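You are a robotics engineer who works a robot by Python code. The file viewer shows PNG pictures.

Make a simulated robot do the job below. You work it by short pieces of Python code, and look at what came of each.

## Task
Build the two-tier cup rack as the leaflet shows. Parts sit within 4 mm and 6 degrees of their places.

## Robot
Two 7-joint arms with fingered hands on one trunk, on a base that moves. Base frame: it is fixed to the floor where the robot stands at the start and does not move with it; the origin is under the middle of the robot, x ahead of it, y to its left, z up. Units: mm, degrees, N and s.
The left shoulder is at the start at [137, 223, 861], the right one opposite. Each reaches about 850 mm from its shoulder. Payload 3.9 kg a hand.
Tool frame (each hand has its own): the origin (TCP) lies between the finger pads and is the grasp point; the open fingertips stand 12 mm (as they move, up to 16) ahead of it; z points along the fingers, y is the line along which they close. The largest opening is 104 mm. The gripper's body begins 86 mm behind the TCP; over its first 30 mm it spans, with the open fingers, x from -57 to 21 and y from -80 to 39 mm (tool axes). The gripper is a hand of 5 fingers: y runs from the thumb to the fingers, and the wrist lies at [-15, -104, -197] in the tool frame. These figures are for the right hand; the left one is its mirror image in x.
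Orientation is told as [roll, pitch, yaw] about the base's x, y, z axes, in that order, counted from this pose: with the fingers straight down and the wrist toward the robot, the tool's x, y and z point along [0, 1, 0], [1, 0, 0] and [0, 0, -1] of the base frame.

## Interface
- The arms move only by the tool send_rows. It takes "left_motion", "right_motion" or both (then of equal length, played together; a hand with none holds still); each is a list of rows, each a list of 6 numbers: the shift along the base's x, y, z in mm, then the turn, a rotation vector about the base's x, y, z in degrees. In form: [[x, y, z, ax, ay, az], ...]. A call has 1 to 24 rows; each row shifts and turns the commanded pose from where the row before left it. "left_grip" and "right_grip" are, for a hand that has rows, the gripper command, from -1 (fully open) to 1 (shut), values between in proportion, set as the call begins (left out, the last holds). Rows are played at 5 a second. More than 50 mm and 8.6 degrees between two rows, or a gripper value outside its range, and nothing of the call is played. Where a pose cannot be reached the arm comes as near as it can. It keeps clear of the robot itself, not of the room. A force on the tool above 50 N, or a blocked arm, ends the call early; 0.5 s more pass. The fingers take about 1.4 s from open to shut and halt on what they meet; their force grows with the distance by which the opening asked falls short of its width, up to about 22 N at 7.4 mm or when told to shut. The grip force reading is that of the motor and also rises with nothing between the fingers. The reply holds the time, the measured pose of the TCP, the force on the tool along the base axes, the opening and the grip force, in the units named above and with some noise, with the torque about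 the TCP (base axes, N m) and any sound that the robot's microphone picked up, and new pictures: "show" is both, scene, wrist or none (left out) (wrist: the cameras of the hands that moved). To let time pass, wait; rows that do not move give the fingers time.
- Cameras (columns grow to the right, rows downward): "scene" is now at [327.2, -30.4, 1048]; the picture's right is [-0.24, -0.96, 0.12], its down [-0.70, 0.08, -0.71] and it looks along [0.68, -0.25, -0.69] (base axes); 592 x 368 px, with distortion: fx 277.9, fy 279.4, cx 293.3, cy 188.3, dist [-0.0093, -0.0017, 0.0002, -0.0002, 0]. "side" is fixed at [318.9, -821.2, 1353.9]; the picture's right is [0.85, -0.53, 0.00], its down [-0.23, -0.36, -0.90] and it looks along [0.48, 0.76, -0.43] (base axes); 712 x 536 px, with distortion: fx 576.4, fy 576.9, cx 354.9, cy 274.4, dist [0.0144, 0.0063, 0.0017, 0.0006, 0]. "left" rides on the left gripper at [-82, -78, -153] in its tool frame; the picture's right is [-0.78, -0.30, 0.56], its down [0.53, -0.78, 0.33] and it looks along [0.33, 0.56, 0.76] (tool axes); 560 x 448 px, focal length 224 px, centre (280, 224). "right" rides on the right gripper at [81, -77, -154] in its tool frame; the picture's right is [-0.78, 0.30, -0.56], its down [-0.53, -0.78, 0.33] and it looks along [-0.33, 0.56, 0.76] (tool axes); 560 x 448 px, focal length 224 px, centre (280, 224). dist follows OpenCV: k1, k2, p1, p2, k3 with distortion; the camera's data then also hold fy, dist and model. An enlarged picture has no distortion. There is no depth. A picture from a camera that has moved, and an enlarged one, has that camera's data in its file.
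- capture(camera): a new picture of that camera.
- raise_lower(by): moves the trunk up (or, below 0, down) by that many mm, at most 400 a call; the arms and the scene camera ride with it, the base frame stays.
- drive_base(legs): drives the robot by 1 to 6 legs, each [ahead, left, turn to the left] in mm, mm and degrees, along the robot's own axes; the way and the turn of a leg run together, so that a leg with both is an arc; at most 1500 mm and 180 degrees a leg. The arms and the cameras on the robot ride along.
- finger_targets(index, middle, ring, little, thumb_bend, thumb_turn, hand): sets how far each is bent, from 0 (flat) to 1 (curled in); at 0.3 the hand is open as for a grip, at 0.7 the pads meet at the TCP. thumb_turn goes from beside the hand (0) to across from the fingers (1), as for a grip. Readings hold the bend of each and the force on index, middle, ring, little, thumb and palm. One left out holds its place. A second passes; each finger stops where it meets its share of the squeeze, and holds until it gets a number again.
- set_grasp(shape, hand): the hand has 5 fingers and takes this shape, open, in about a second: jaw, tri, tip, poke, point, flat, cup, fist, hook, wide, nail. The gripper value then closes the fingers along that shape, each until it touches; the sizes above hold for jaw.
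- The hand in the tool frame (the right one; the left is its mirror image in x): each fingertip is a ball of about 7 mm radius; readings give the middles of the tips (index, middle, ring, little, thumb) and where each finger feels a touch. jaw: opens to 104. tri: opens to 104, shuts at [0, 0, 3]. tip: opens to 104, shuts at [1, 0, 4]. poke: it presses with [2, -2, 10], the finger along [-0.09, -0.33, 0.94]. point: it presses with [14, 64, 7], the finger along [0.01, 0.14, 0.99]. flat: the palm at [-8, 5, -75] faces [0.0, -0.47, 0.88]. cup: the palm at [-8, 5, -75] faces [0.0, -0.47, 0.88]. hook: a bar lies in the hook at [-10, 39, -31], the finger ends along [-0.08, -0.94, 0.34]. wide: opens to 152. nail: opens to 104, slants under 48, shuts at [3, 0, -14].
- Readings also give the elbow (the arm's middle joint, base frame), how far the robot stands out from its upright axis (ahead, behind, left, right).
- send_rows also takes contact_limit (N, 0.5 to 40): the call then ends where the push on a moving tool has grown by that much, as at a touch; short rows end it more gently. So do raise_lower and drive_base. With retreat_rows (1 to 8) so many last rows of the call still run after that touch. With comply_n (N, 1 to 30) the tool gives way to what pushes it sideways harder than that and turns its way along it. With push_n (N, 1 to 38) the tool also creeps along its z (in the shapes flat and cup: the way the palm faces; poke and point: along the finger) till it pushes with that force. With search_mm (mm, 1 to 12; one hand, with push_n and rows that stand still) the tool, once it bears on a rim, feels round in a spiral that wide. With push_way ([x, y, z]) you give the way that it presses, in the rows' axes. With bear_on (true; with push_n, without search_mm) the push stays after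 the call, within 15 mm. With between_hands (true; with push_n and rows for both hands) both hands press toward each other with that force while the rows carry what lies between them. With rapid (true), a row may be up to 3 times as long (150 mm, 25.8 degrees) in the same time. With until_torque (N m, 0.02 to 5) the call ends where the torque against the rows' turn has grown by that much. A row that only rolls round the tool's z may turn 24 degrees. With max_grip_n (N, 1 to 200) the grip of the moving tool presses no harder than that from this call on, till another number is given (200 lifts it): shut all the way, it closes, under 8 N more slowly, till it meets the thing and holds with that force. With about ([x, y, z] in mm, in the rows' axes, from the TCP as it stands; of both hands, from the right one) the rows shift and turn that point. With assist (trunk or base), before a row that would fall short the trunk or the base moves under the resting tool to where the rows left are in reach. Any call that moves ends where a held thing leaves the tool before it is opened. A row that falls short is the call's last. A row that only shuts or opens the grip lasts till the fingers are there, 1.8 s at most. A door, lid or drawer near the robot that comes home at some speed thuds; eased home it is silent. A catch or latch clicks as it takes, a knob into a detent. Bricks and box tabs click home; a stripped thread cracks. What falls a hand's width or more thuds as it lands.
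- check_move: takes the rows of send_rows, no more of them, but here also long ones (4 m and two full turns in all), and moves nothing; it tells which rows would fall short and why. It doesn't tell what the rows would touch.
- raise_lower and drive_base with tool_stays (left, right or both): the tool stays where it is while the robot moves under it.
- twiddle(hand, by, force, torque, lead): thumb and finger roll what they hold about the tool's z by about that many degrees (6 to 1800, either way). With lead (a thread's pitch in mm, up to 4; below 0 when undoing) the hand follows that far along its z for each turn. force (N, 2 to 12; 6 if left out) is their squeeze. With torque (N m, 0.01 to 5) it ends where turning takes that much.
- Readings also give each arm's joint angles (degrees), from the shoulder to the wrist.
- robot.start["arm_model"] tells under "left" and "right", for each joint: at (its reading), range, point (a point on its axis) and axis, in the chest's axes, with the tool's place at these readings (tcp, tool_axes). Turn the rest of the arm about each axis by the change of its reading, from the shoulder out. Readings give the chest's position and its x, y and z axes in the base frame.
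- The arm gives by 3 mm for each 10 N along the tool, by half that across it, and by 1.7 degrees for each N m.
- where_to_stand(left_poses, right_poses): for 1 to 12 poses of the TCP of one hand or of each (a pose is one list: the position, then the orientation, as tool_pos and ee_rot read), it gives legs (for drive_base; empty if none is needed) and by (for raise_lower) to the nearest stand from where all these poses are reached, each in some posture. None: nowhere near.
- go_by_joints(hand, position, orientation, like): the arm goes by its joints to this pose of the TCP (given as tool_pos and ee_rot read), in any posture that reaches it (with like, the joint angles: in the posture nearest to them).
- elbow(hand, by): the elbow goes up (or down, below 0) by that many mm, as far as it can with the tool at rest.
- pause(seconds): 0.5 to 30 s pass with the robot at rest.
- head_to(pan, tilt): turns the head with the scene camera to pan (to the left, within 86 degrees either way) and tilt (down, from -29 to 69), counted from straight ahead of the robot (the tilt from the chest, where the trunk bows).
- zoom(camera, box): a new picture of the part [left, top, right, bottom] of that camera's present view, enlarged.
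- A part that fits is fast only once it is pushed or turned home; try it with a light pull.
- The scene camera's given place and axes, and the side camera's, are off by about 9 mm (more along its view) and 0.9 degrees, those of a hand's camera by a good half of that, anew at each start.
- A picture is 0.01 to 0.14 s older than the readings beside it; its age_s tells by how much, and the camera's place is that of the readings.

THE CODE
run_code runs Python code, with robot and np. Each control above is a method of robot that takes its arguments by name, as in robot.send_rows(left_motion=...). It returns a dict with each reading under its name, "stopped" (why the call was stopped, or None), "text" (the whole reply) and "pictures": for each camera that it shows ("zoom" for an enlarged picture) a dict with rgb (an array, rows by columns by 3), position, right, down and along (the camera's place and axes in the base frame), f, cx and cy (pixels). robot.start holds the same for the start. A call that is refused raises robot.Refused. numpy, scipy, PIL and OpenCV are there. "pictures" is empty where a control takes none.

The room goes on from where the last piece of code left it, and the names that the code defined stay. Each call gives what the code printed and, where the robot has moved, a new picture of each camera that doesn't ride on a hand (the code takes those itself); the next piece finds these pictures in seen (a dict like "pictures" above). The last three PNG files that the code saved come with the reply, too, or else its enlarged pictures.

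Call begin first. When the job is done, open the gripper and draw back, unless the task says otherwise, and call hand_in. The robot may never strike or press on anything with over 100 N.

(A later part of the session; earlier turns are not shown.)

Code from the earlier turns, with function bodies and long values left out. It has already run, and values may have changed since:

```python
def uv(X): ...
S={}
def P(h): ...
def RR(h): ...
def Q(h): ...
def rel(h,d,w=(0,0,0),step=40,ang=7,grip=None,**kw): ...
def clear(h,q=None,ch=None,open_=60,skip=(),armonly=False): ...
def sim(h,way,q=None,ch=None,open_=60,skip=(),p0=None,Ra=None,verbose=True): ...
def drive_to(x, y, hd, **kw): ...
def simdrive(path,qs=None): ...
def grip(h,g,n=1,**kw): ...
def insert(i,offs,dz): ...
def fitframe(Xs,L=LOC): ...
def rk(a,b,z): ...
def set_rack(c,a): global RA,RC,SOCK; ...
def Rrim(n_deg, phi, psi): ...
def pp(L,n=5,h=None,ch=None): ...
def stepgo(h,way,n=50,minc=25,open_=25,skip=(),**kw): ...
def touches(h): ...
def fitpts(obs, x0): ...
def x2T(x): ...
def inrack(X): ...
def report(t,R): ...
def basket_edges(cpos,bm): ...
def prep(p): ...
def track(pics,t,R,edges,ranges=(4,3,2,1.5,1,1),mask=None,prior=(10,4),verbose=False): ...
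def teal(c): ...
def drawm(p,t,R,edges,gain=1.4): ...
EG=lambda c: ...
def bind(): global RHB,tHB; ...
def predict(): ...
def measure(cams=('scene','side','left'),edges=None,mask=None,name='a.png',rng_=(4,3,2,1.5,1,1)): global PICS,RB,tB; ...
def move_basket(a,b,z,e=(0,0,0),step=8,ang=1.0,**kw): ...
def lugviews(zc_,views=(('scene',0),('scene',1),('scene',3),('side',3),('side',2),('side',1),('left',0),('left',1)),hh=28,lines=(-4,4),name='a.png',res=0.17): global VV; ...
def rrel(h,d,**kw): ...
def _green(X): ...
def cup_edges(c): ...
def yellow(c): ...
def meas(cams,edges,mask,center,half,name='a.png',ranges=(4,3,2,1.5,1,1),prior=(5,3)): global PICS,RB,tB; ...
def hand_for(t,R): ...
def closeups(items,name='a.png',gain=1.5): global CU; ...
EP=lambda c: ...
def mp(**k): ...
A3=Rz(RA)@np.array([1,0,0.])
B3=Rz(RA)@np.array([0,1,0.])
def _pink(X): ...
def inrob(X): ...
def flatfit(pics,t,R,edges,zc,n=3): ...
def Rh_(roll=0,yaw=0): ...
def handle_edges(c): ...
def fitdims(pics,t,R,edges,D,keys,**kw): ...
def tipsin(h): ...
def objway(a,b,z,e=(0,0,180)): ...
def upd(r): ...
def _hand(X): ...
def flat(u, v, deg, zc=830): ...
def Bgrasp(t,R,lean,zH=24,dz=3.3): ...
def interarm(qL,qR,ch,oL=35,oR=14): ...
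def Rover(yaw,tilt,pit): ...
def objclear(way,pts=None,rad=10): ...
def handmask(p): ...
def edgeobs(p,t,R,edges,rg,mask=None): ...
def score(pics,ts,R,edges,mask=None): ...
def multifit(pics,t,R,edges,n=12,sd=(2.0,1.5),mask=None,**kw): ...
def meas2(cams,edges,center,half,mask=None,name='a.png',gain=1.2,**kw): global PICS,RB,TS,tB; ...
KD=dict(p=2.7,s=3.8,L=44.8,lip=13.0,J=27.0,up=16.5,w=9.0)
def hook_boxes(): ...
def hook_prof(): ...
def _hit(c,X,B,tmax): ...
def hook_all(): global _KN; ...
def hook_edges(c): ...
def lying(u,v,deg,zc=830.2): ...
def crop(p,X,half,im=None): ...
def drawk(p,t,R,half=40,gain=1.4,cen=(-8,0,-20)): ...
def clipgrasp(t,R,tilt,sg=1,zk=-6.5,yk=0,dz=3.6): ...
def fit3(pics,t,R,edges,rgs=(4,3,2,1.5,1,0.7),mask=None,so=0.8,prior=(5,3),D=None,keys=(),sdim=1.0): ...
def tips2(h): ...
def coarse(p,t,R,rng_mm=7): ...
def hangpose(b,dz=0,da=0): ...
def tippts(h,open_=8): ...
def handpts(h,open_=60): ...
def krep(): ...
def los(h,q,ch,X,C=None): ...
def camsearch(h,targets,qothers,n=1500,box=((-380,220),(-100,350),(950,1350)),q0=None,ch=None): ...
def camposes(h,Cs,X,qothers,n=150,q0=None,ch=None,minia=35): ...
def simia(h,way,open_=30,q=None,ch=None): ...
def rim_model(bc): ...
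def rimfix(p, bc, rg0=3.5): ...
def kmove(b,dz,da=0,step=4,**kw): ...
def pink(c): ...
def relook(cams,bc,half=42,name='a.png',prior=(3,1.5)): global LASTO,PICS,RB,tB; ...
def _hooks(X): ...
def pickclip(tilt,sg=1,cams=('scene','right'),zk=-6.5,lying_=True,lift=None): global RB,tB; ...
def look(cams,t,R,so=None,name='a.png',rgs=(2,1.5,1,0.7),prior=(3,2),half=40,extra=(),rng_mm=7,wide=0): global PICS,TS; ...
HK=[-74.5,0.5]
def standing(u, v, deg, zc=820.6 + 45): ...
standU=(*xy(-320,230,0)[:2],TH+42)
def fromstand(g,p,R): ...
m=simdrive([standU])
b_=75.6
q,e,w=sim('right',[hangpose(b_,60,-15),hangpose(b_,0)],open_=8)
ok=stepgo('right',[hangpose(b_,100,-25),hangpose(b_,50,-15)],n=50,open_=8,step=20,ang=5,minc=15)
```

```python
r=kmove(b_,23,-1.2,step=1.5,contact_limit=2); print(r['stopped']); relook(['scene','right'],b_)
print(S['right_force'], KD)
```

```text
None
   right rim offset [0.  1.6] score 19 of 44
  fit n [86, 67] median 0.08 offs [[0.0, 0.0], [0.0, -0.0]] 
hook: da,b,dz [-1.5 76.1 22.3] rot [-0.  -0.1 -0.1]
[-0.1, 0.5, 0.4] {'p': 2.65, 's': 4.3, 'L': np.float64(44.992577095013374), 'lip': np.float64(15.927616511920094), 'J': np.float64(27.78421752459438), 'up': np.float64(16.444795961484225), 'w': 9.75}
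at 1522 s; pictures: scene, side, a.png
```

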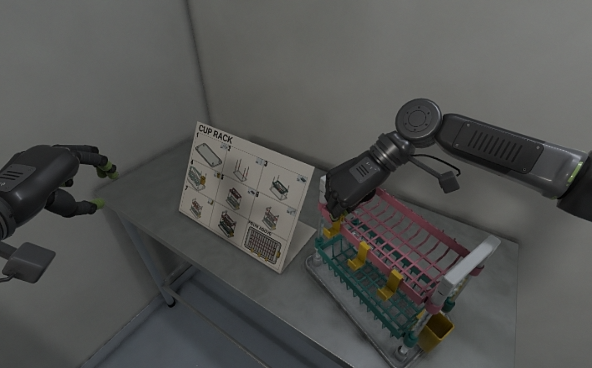

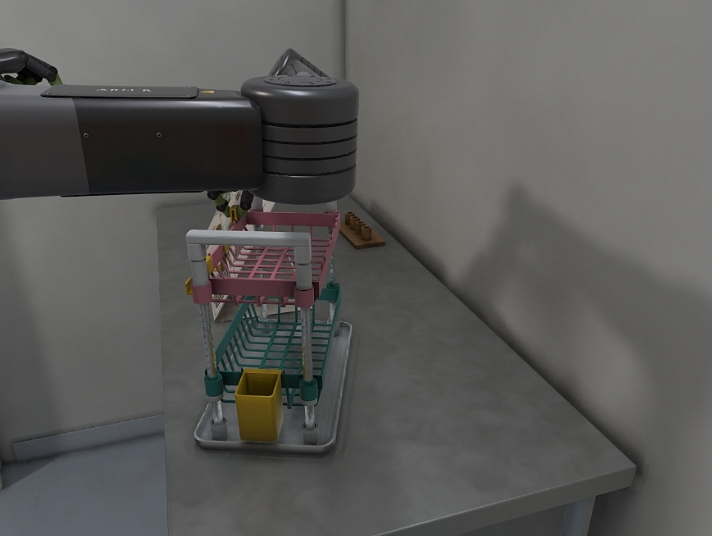

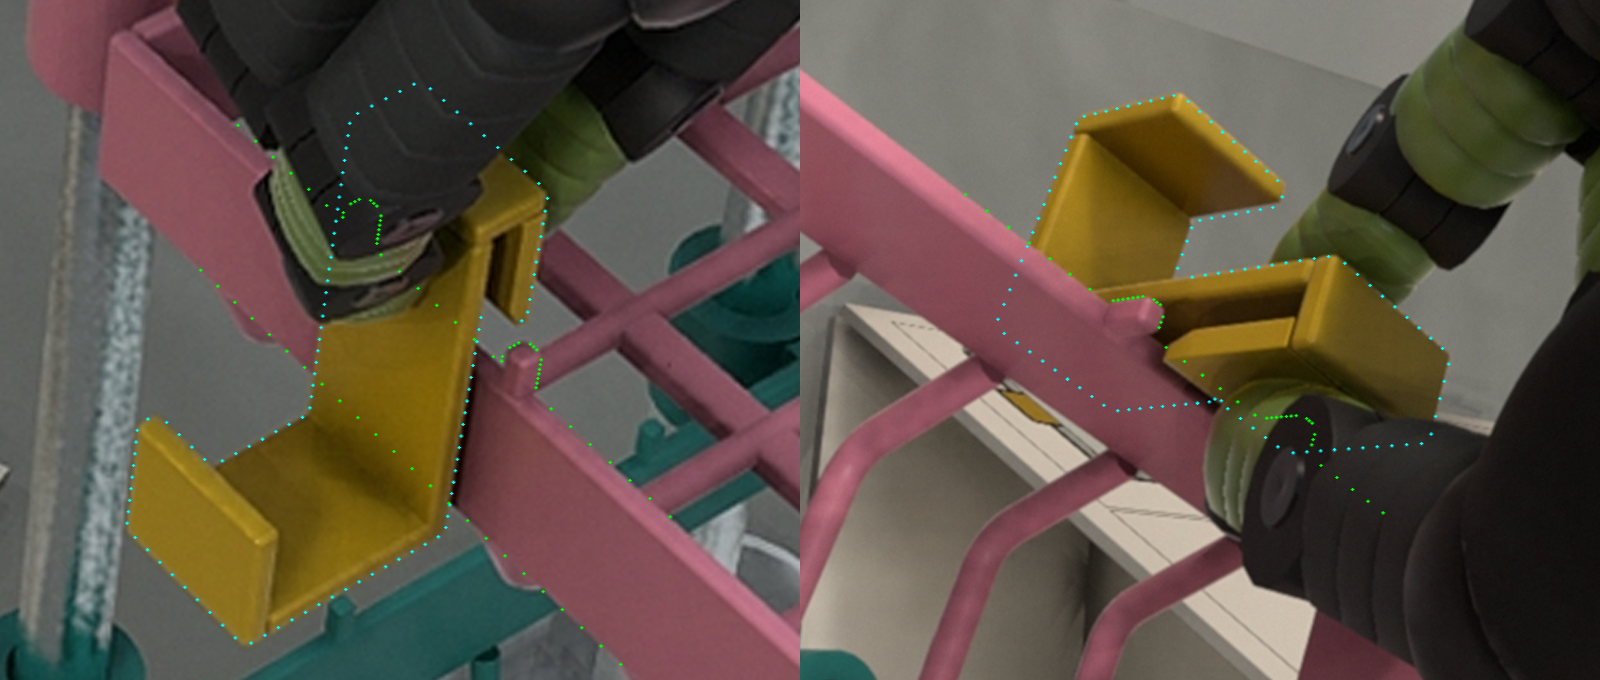

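```python
r=kmove(b_,19,-0.2,step=1.5,contact_limit=2); print(r['stopped']); relook(['scene','right'],b_)
print(S['right_force'])
```

```text
None
   right rim offset [-1.1  2.7] score 17 of 44
  fit n [87, 65] median 0.08 offs [[0.0, 0.0], [0.0, -0.0]] 
hook: da,b,dz [-1.1 75.2 19. ] rot [-0.1 -0.2  0. ]
[-0.1, -0.2, -0.5]
at 1524 s; pictures: scene, side, a.png
```

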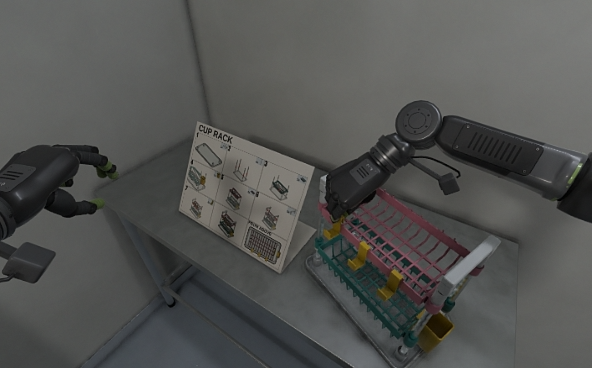

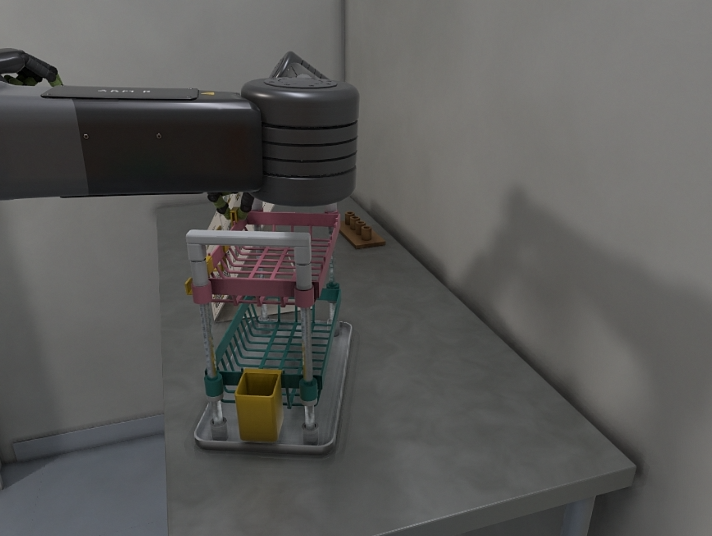

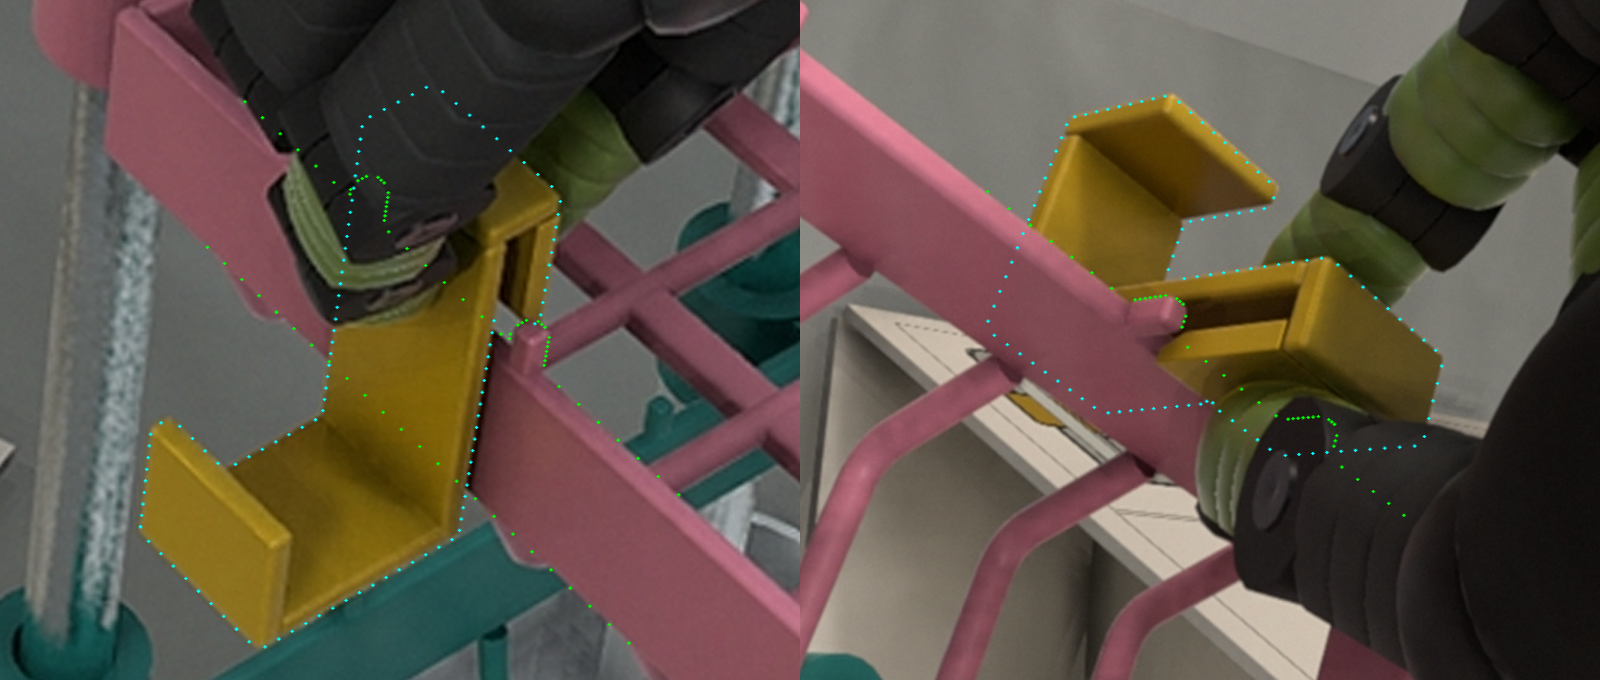

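```python
r=rel('right',A3*0.9+B3*0.2+np.array([0,0,-1.0]),step=1.0,contact_limit=2); upd(robot.pause(seconds=0.8)); print(r['stopped']); relook(['scene','right'],b_)
print(S['right_force'])
```

```text
None
   right rim offset [-0.2  1.7] score 18 of 44
  fit n [87, 66] median 0.07 offs [[0.0, -0.0], [-0.0, -0.0]] 
hook: da,b,dz [-0.2 75.6 17.2] rot [-0.1 -0.2 -0. ]
[-0.3, -0.1, 0.2]
at 1525 s; pictures: scene, side, a.png
```

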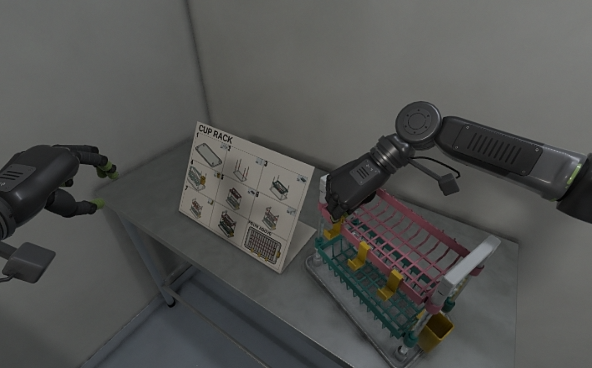

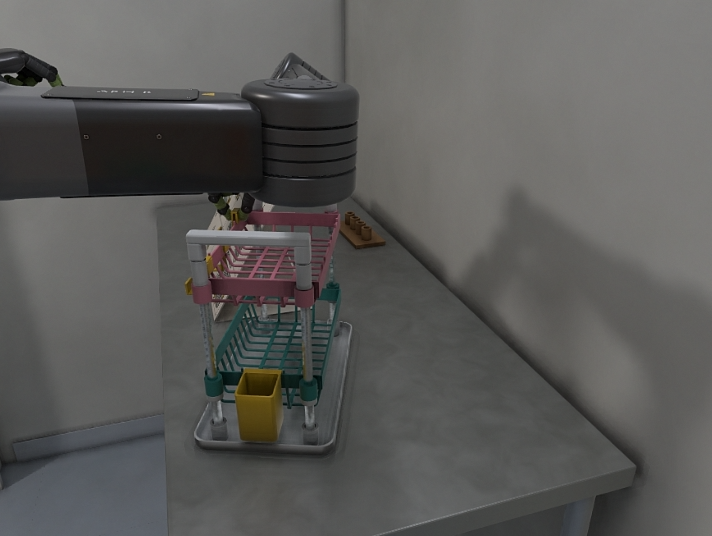

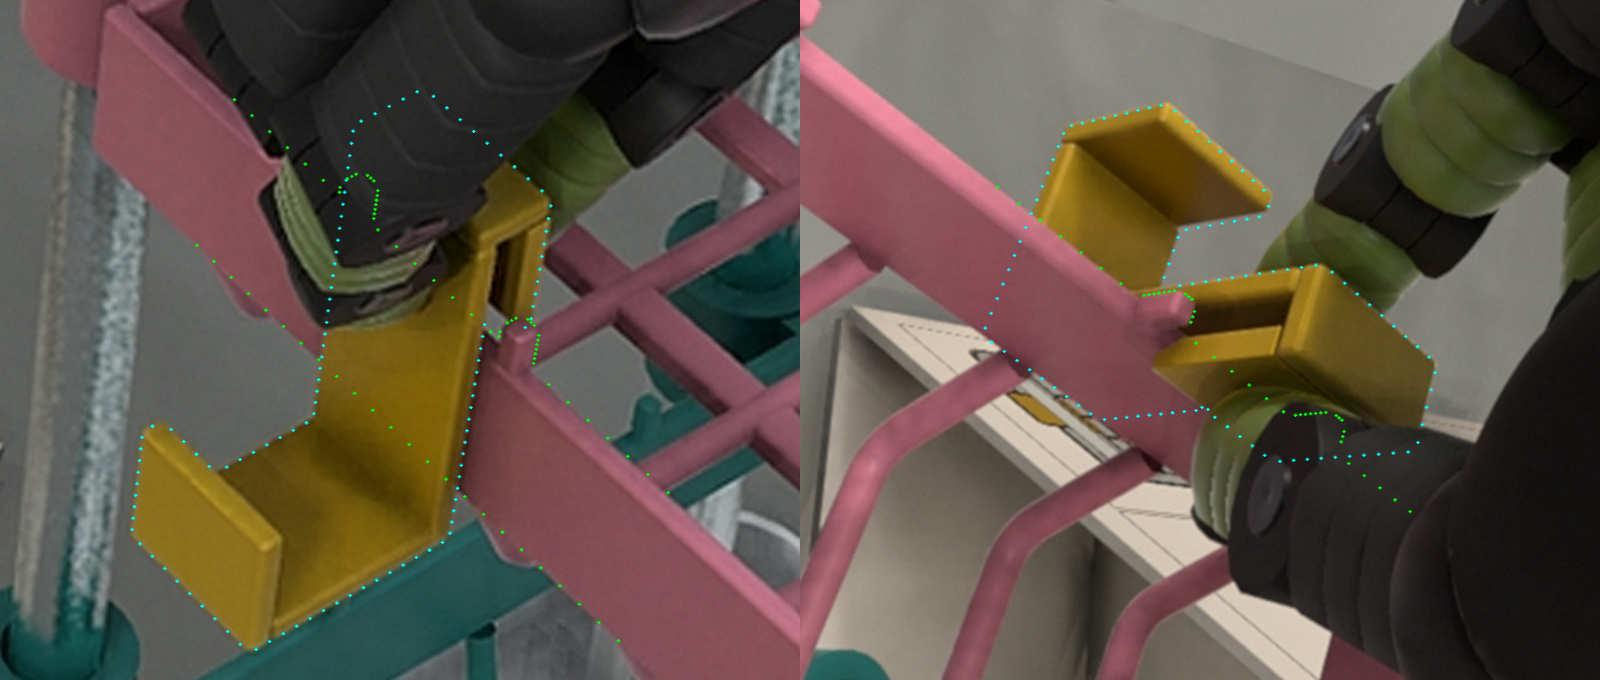

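```python
r=rel('right',np.array([0,0,-7.0]),step=1.2,contact_limit=1.8); upd(robot.pause(seconds=0.8)); print(r['stopped']); relook(['scene','right'],b_)
print(S['right_force'])
```

```text
None
   right rim offset [-0.3  1.4] score 18 of 44
  fit n [83, 70] median 0.1 offs [[0.0, 0.0], [0.0, -0.0]] 
hook: da,b,dz [ 0.5 74.6 10.8] rot [-0.3  0.3 -0. ]
[0.2, 0.7, -0.5]
at 1528 s; pictures: scene, side, a.png
```

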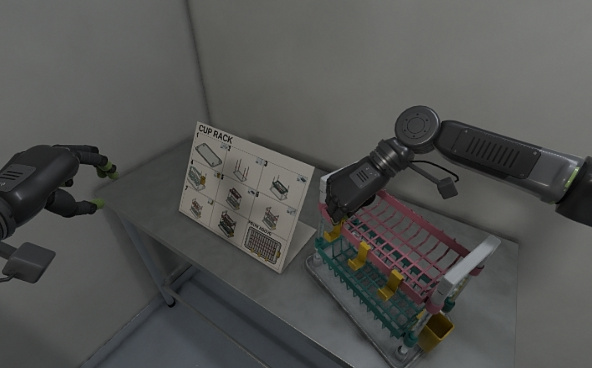

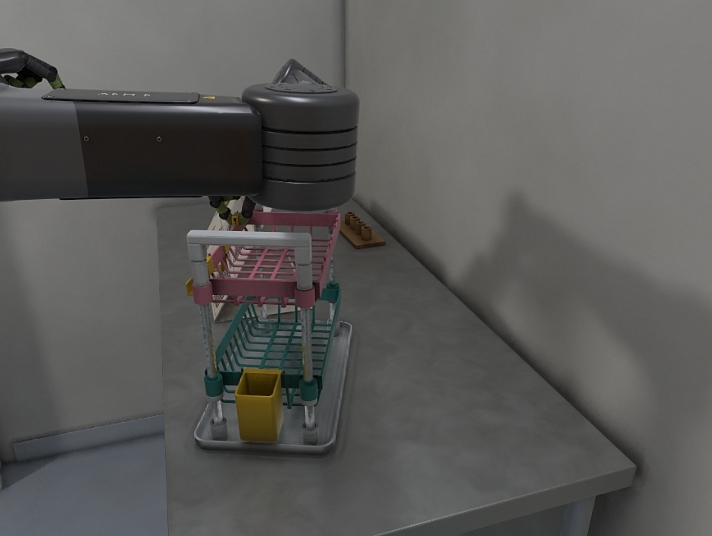

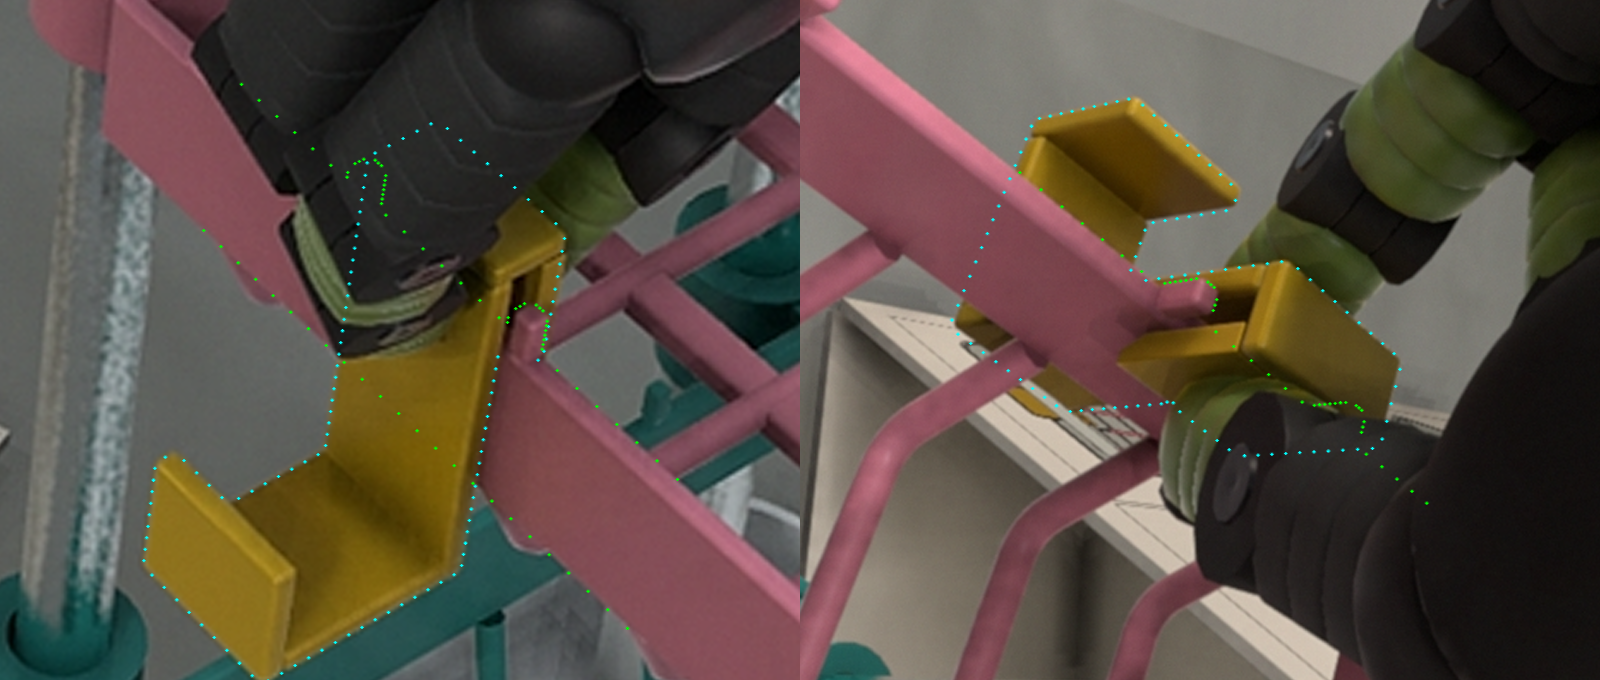

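```python
r=rel('right',B3*0.8-A3*0.2+np.array([0,0,-3.5]),step=1.2,contact_limit=1.8); upd(robot.pause(seconds=0.8)); print(r['stopped']); relook(['scene','right'],b_)
print(S['right_force'])
```

```text
None
   right rim offset [-1.9  0.9] score 18 of 46
  fit n [81, 72] median 0.08 offs [[0.0, 0.0], [0.0, 0.0]] 
hook: da,b,dz [ 0.6 74.3  7.6] rot [-0.2  0.1  0. ]
[-0.6, 1.6, -0.1]
at 1530 s; pictures: scene, side, a.png
```

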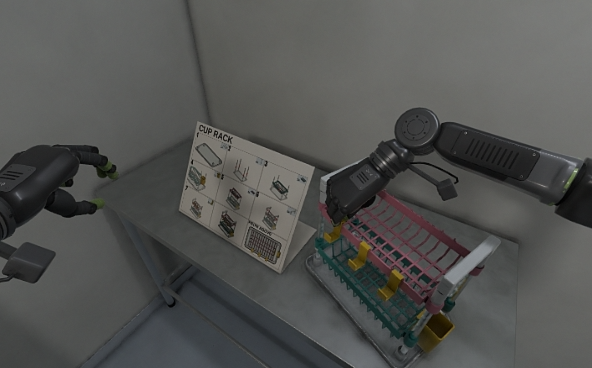

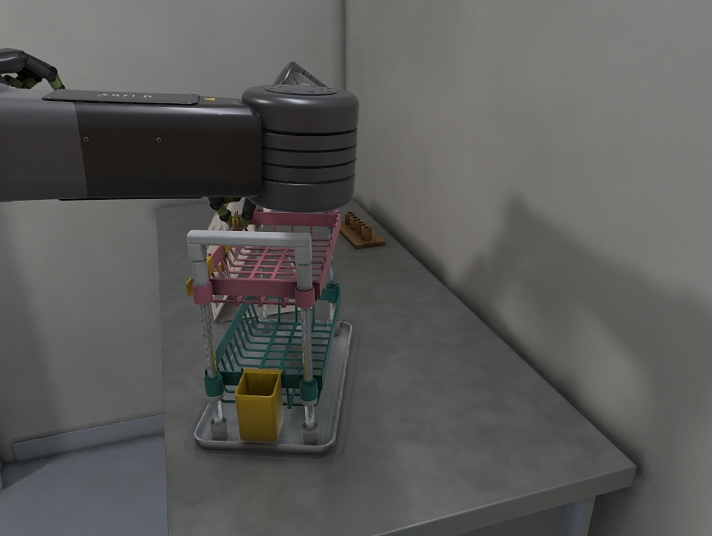

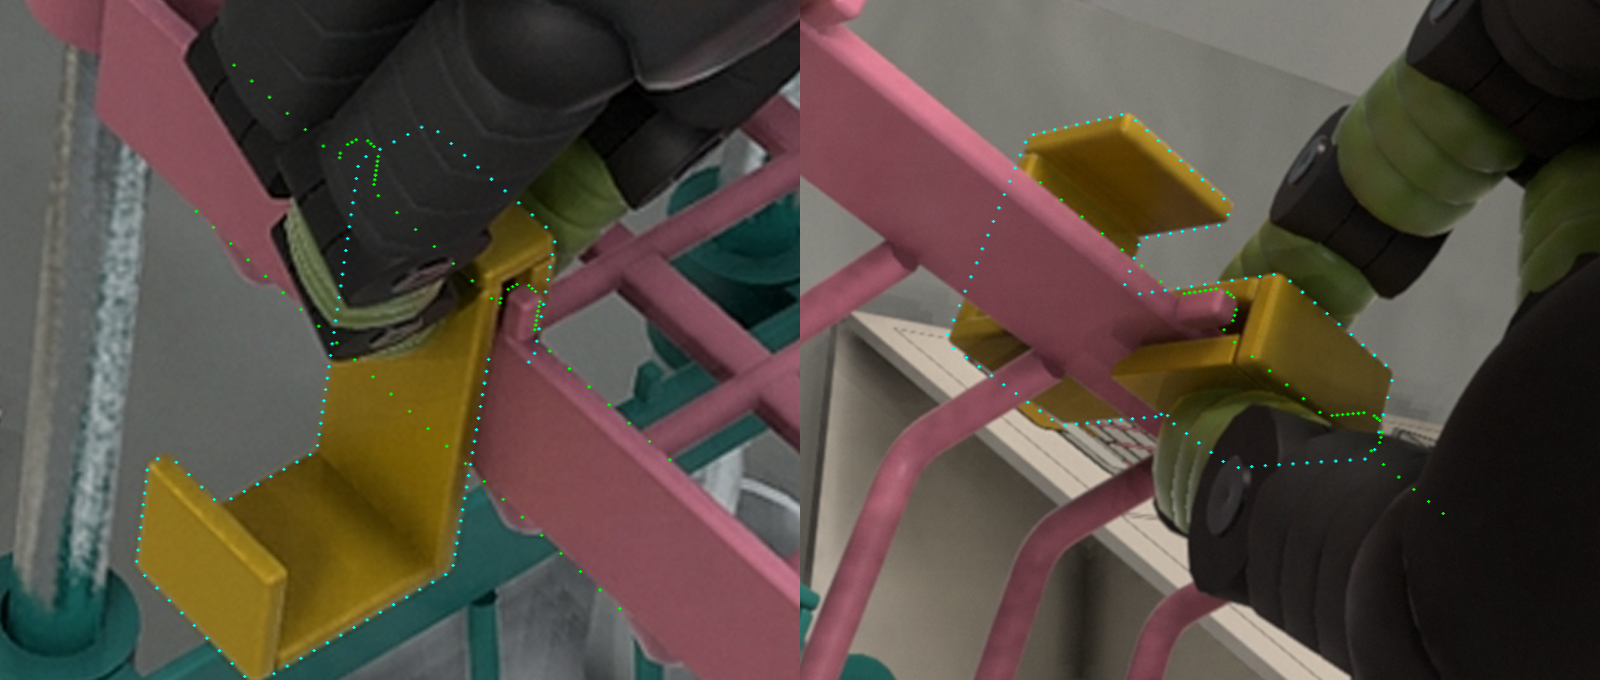

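```python
r=rel('right',B3*1.2-A3*0.3,step=0.6,contact_limit=1.8); upd(robot.pause(seconds=1.0)); print(r['stopped']); relook(['scene','right'],b_)
print(S['right_force'])
```

```text
None
   right rim offset [-0.7  1.9] score 18 of 46
  fit n [81, 67] median 0.08 offs [[0.0, 0.0], [0.0, -0.0]] 
hook: da,b,dz [ 0.6 75.2  8.6] rot [-0.1  0.  -0. ]
[-1.5, 0.5, -0.6]
at 1533 s; pictures: scene, side, a.png
```

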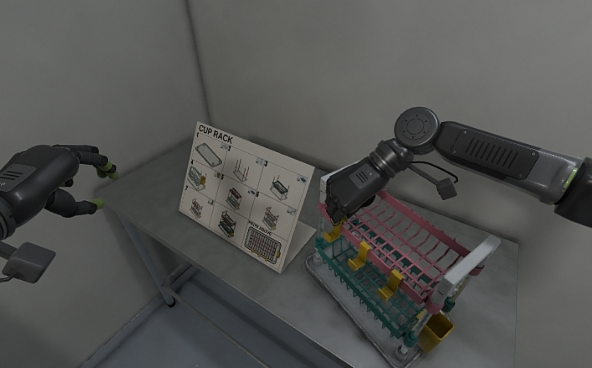

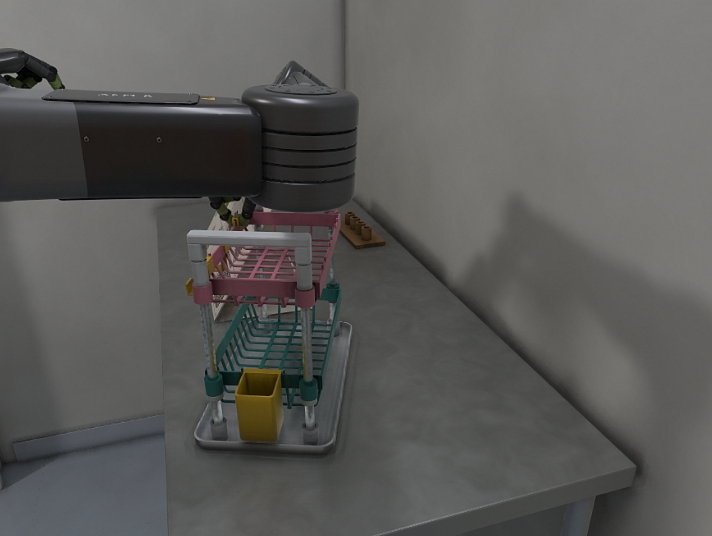

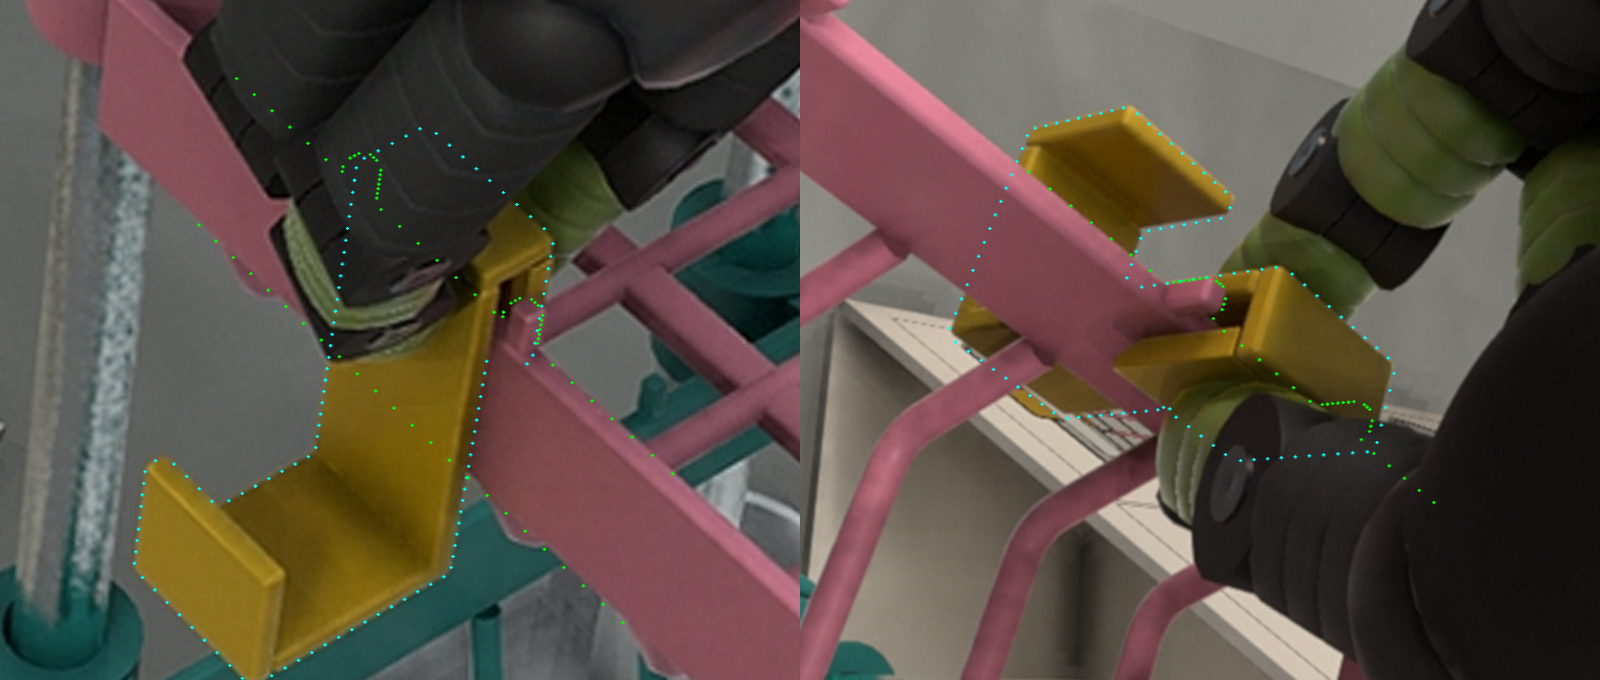

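```python
r=rel('right',B3*0.6-A3*0.5+np.array([0,0,-9.0]),step=1.2,contact_limit=1.8); upd(robot.pause(seconds=1.0)); print(r['stopped']); relook(['scene','right'],b_)
print(S['right_force'])
```

```text
STOPPED: stopped in row 8 (right hand): the force on the tool changed by as much as was asked; the commanded pose now lies on the row's line, as far along as the tool got
stopped in row 8 (right hand): the force on the tool changed by as much as was asked; the commanded pose now lies on the row's line, as far along as the tool got
   right rim offset [-1.   1.5] score 24 of 46
  fit n [78, 57] median 0.11 offs [[0.0, -0.0], [-0.0, -0.0]] 
hook: da,b,dz [ 0.3 77.2  1.5] rot [0.9 0.2 0.5]
[-0.8, -0.9, 0.1]
at 1536 s; pictures: scene, side, a.png
```

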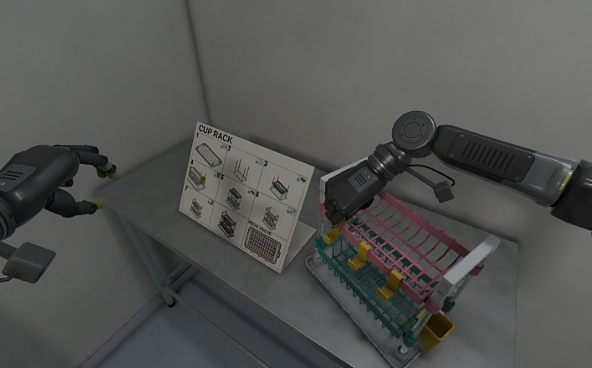

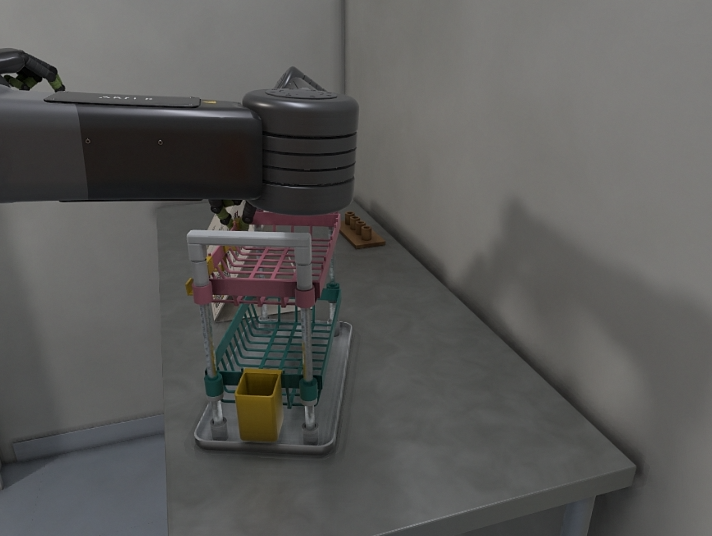

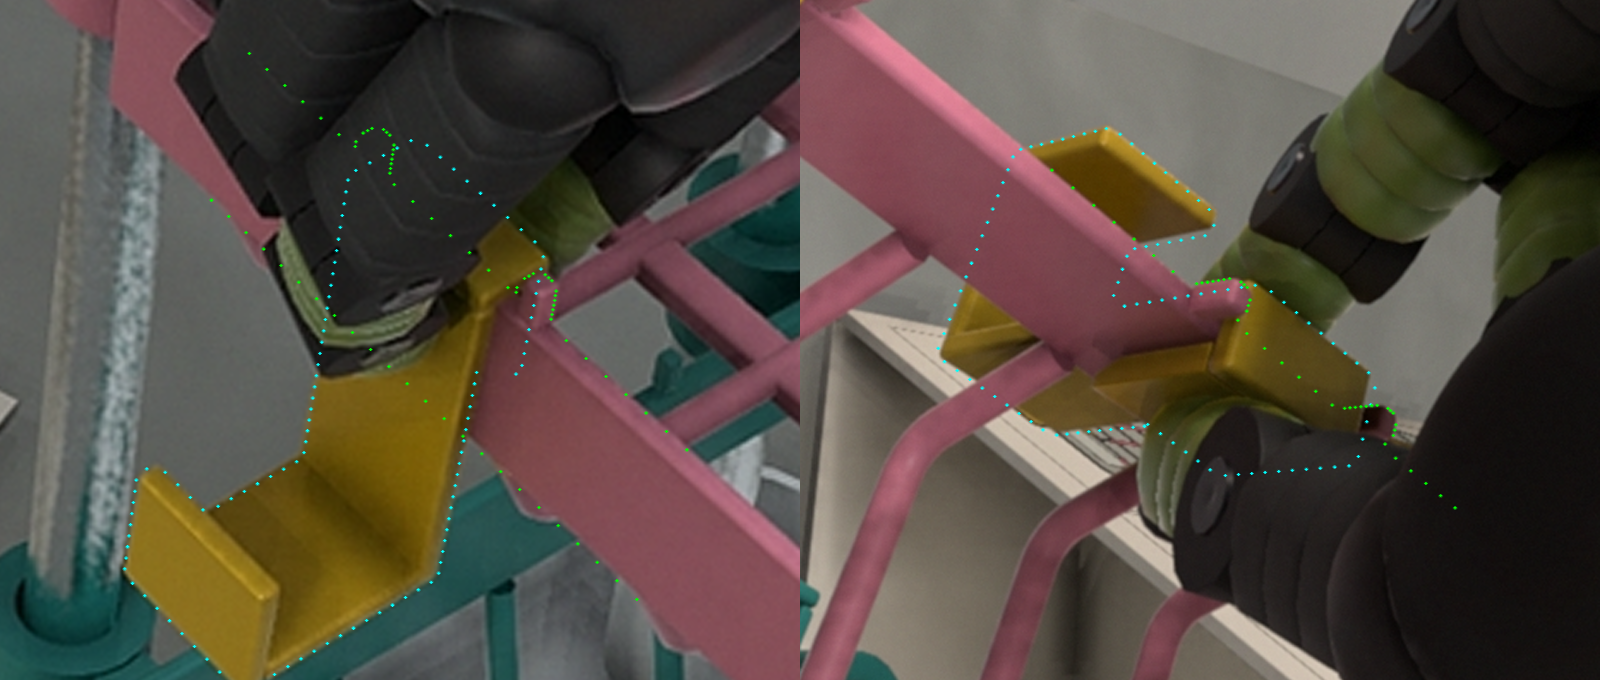

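```python
r=rel('right',-B3*0.8+np.array([0,0,-2.0]),step=0.7,contact_limit=1.8); upd(robot.pause(seconds=1.0)); print(r['stopped']); relook(['scene','right'],b_)
print(S['right_force'])
```

```text
STOPPED: stopped in row 4 (right hand): the force on the tool changed by as much as was asked; the commanded pose now lies on the row's line, as far along as the tool got
stopped in row 4 (right hand): the force on the tool changed by as much as was asked; the commanded pose now lies on the row's line, as far along as the tool got
   right rim offset [-0.7  0.8] score 24 of 46
  fit n [77, 59] median 0.08 offs [[0.0, 0.0], [0.0, -0.0]] 
hook: da,b,dz [ 0.5 76.1  0.7] rot [0.1 0.1 0.3]
[-0.5, -0.2, 0.3]
at 1539 s; pictures: scene, side, a.png
```

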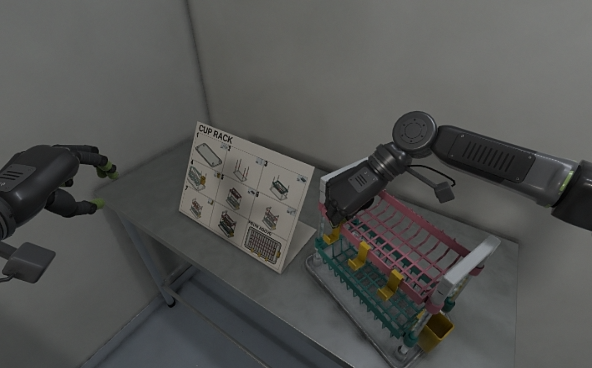

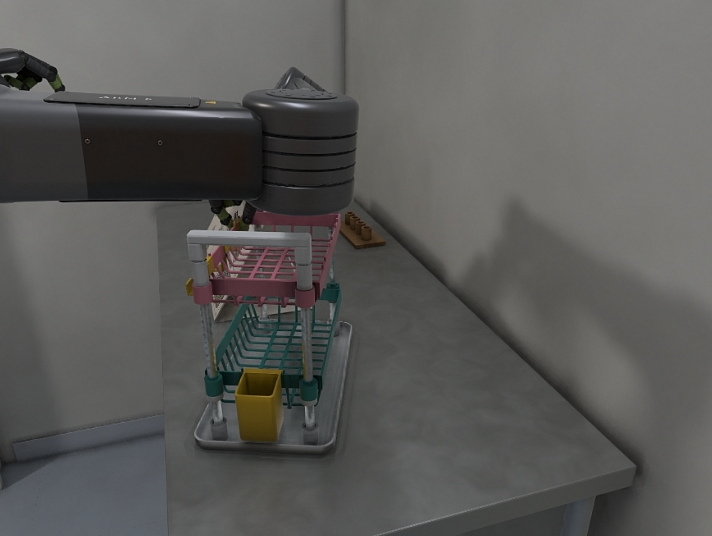

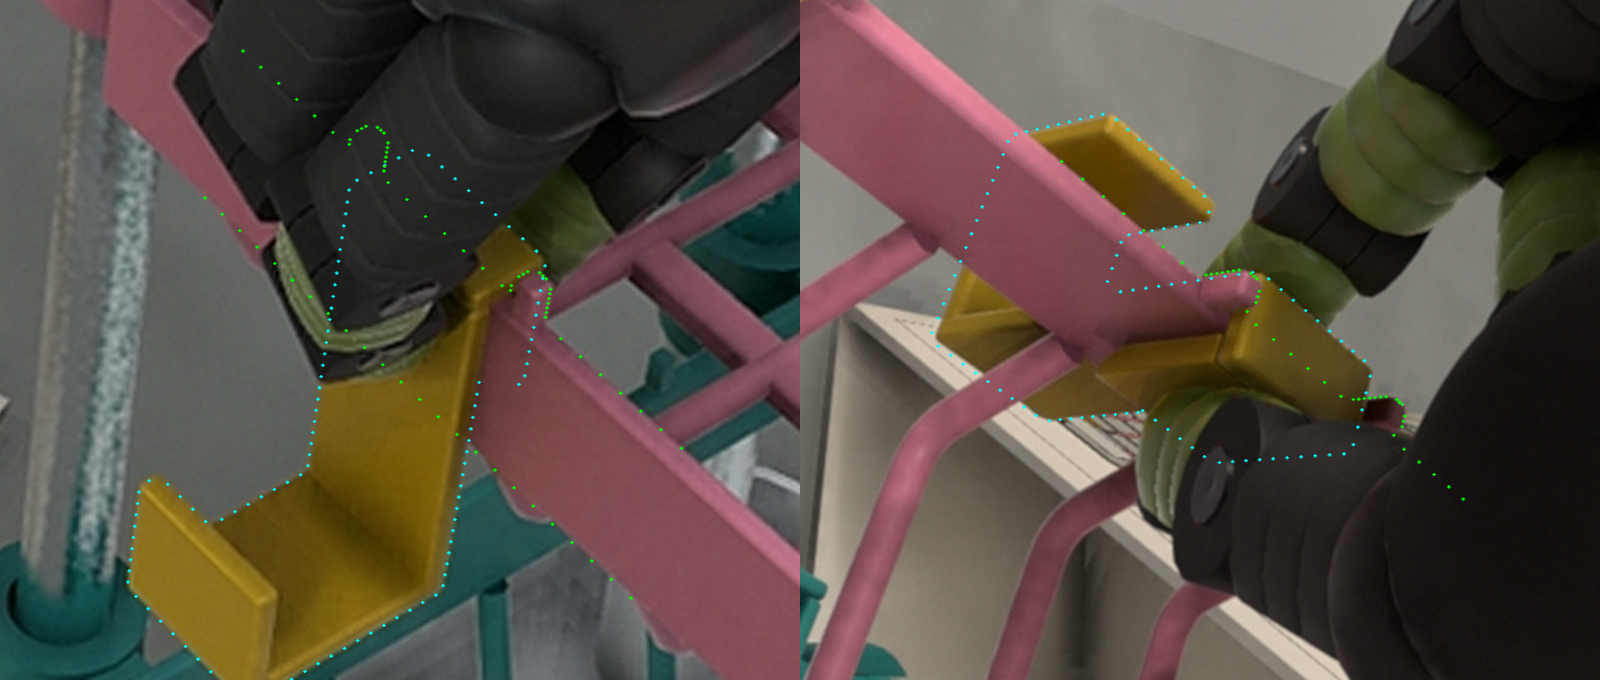

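```python
tK,RK=predict()
grip('right',0.6,n=5); print(S['right_grip_width'],S['right_force'],S.get('right_touch'))
r=rel('right',[0,0,22],step=3,contact_limit=2); print(r['stopped'])
if not r['stopped']:
    rel('right',[0,0,25],step=8,contact_limit=3); upd(robot.pause(seconds=0.8))
tB,RB=tK,RK; bind(); relook(['scene','right'],b_)
print(S['right_force'])
```

```text
22.6 [-0.4, -0.9, 1.3] None
None
   right rim offset [-1.4 -0. ] score 29 of 45
  fit n [106, 80] median 0.07 offs [[0.0, 0.0], [0.0, -0.0]] 
hook: da,b,dz [ 0.  76.1  0.8] rot [-0.1 -1.4  0.2]
[0.3, 0.6, 0.1]
at 1546 s; pictures: scene, side, a.png
```

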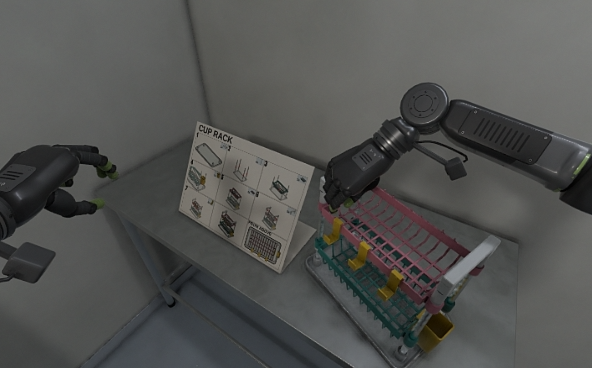

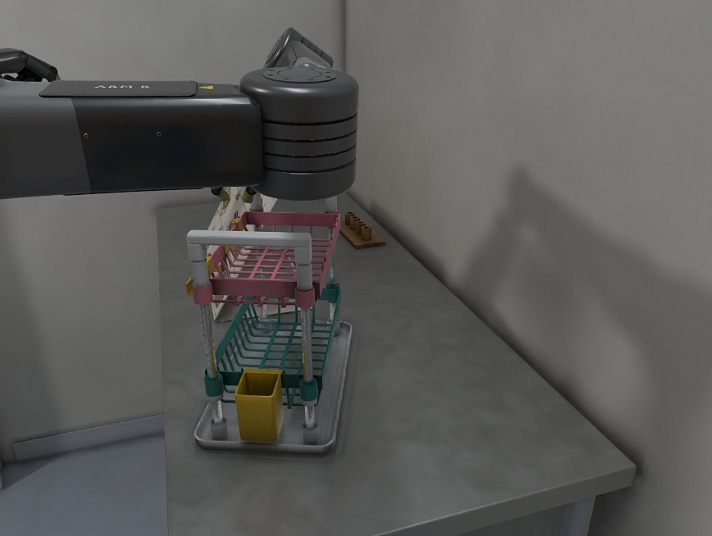

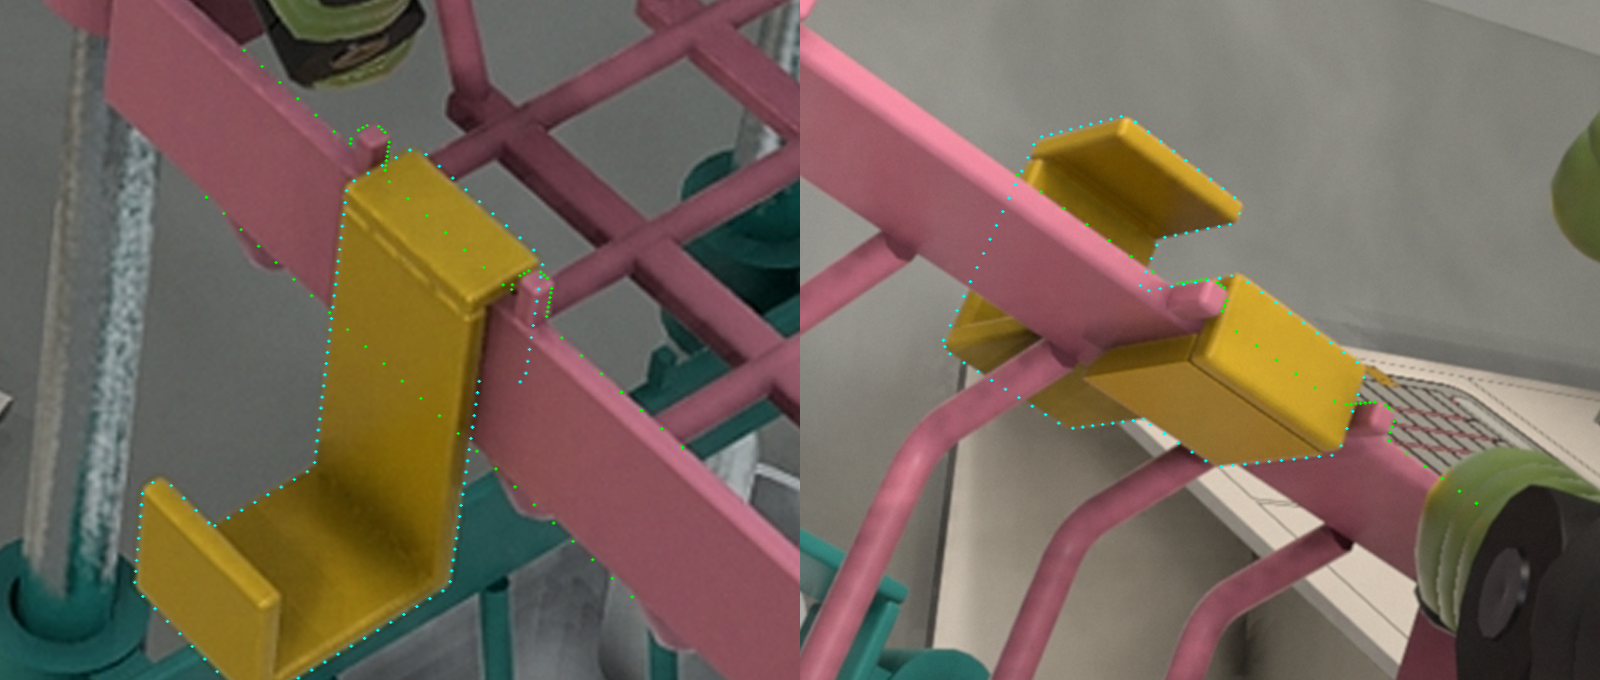

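```python
HK.append(75.6)
p,R=P('right'),RR('right')
ok=stepgo('right',[(p+[0,0,50]-A3*10,R),(p+[0,0,110]-A3*30,R)],n=40,open_=25,step=20,ang=5,minc=15)
upd(robot.pause(seconds=0.8))
z=robot.zoom(camera='scene',box=[170,110,330,280])['pictures']['zoom']
from PIL import Image
Image.fromarray(np.clip(z['rgb'].astype(float)*1.4,0,255).astype(np.uint8)).save('leaf.png')
z=robot.zoom(camera='scene',box=[290,150,520,368])['pictures']['zoom']
Image.fromarray(np.clip(z['rgb'].astype(float)*1.4,0,255).astype(np.uint8)).save('rack.png')
print(z['rgb'].shape)
```

```text
at [ 133.  421. 1147.] elbow [ 160.   41. 1284.] q [ 92.  51. -81.  92. 125. -74. -81.] {'posts': (76, 27), 'pink': (80, 27), 'handles': (54, 27), 'hooks': (77, 27)}
 at [ 116.  427. 1210.] elbow [ 157.   54. 1311.] q [100.  49. -81.  91. 129. -78. -75.] {}
(373, 592, 3)
at 1550 s; pictures: scene, side, leaf.png, rack.png
```

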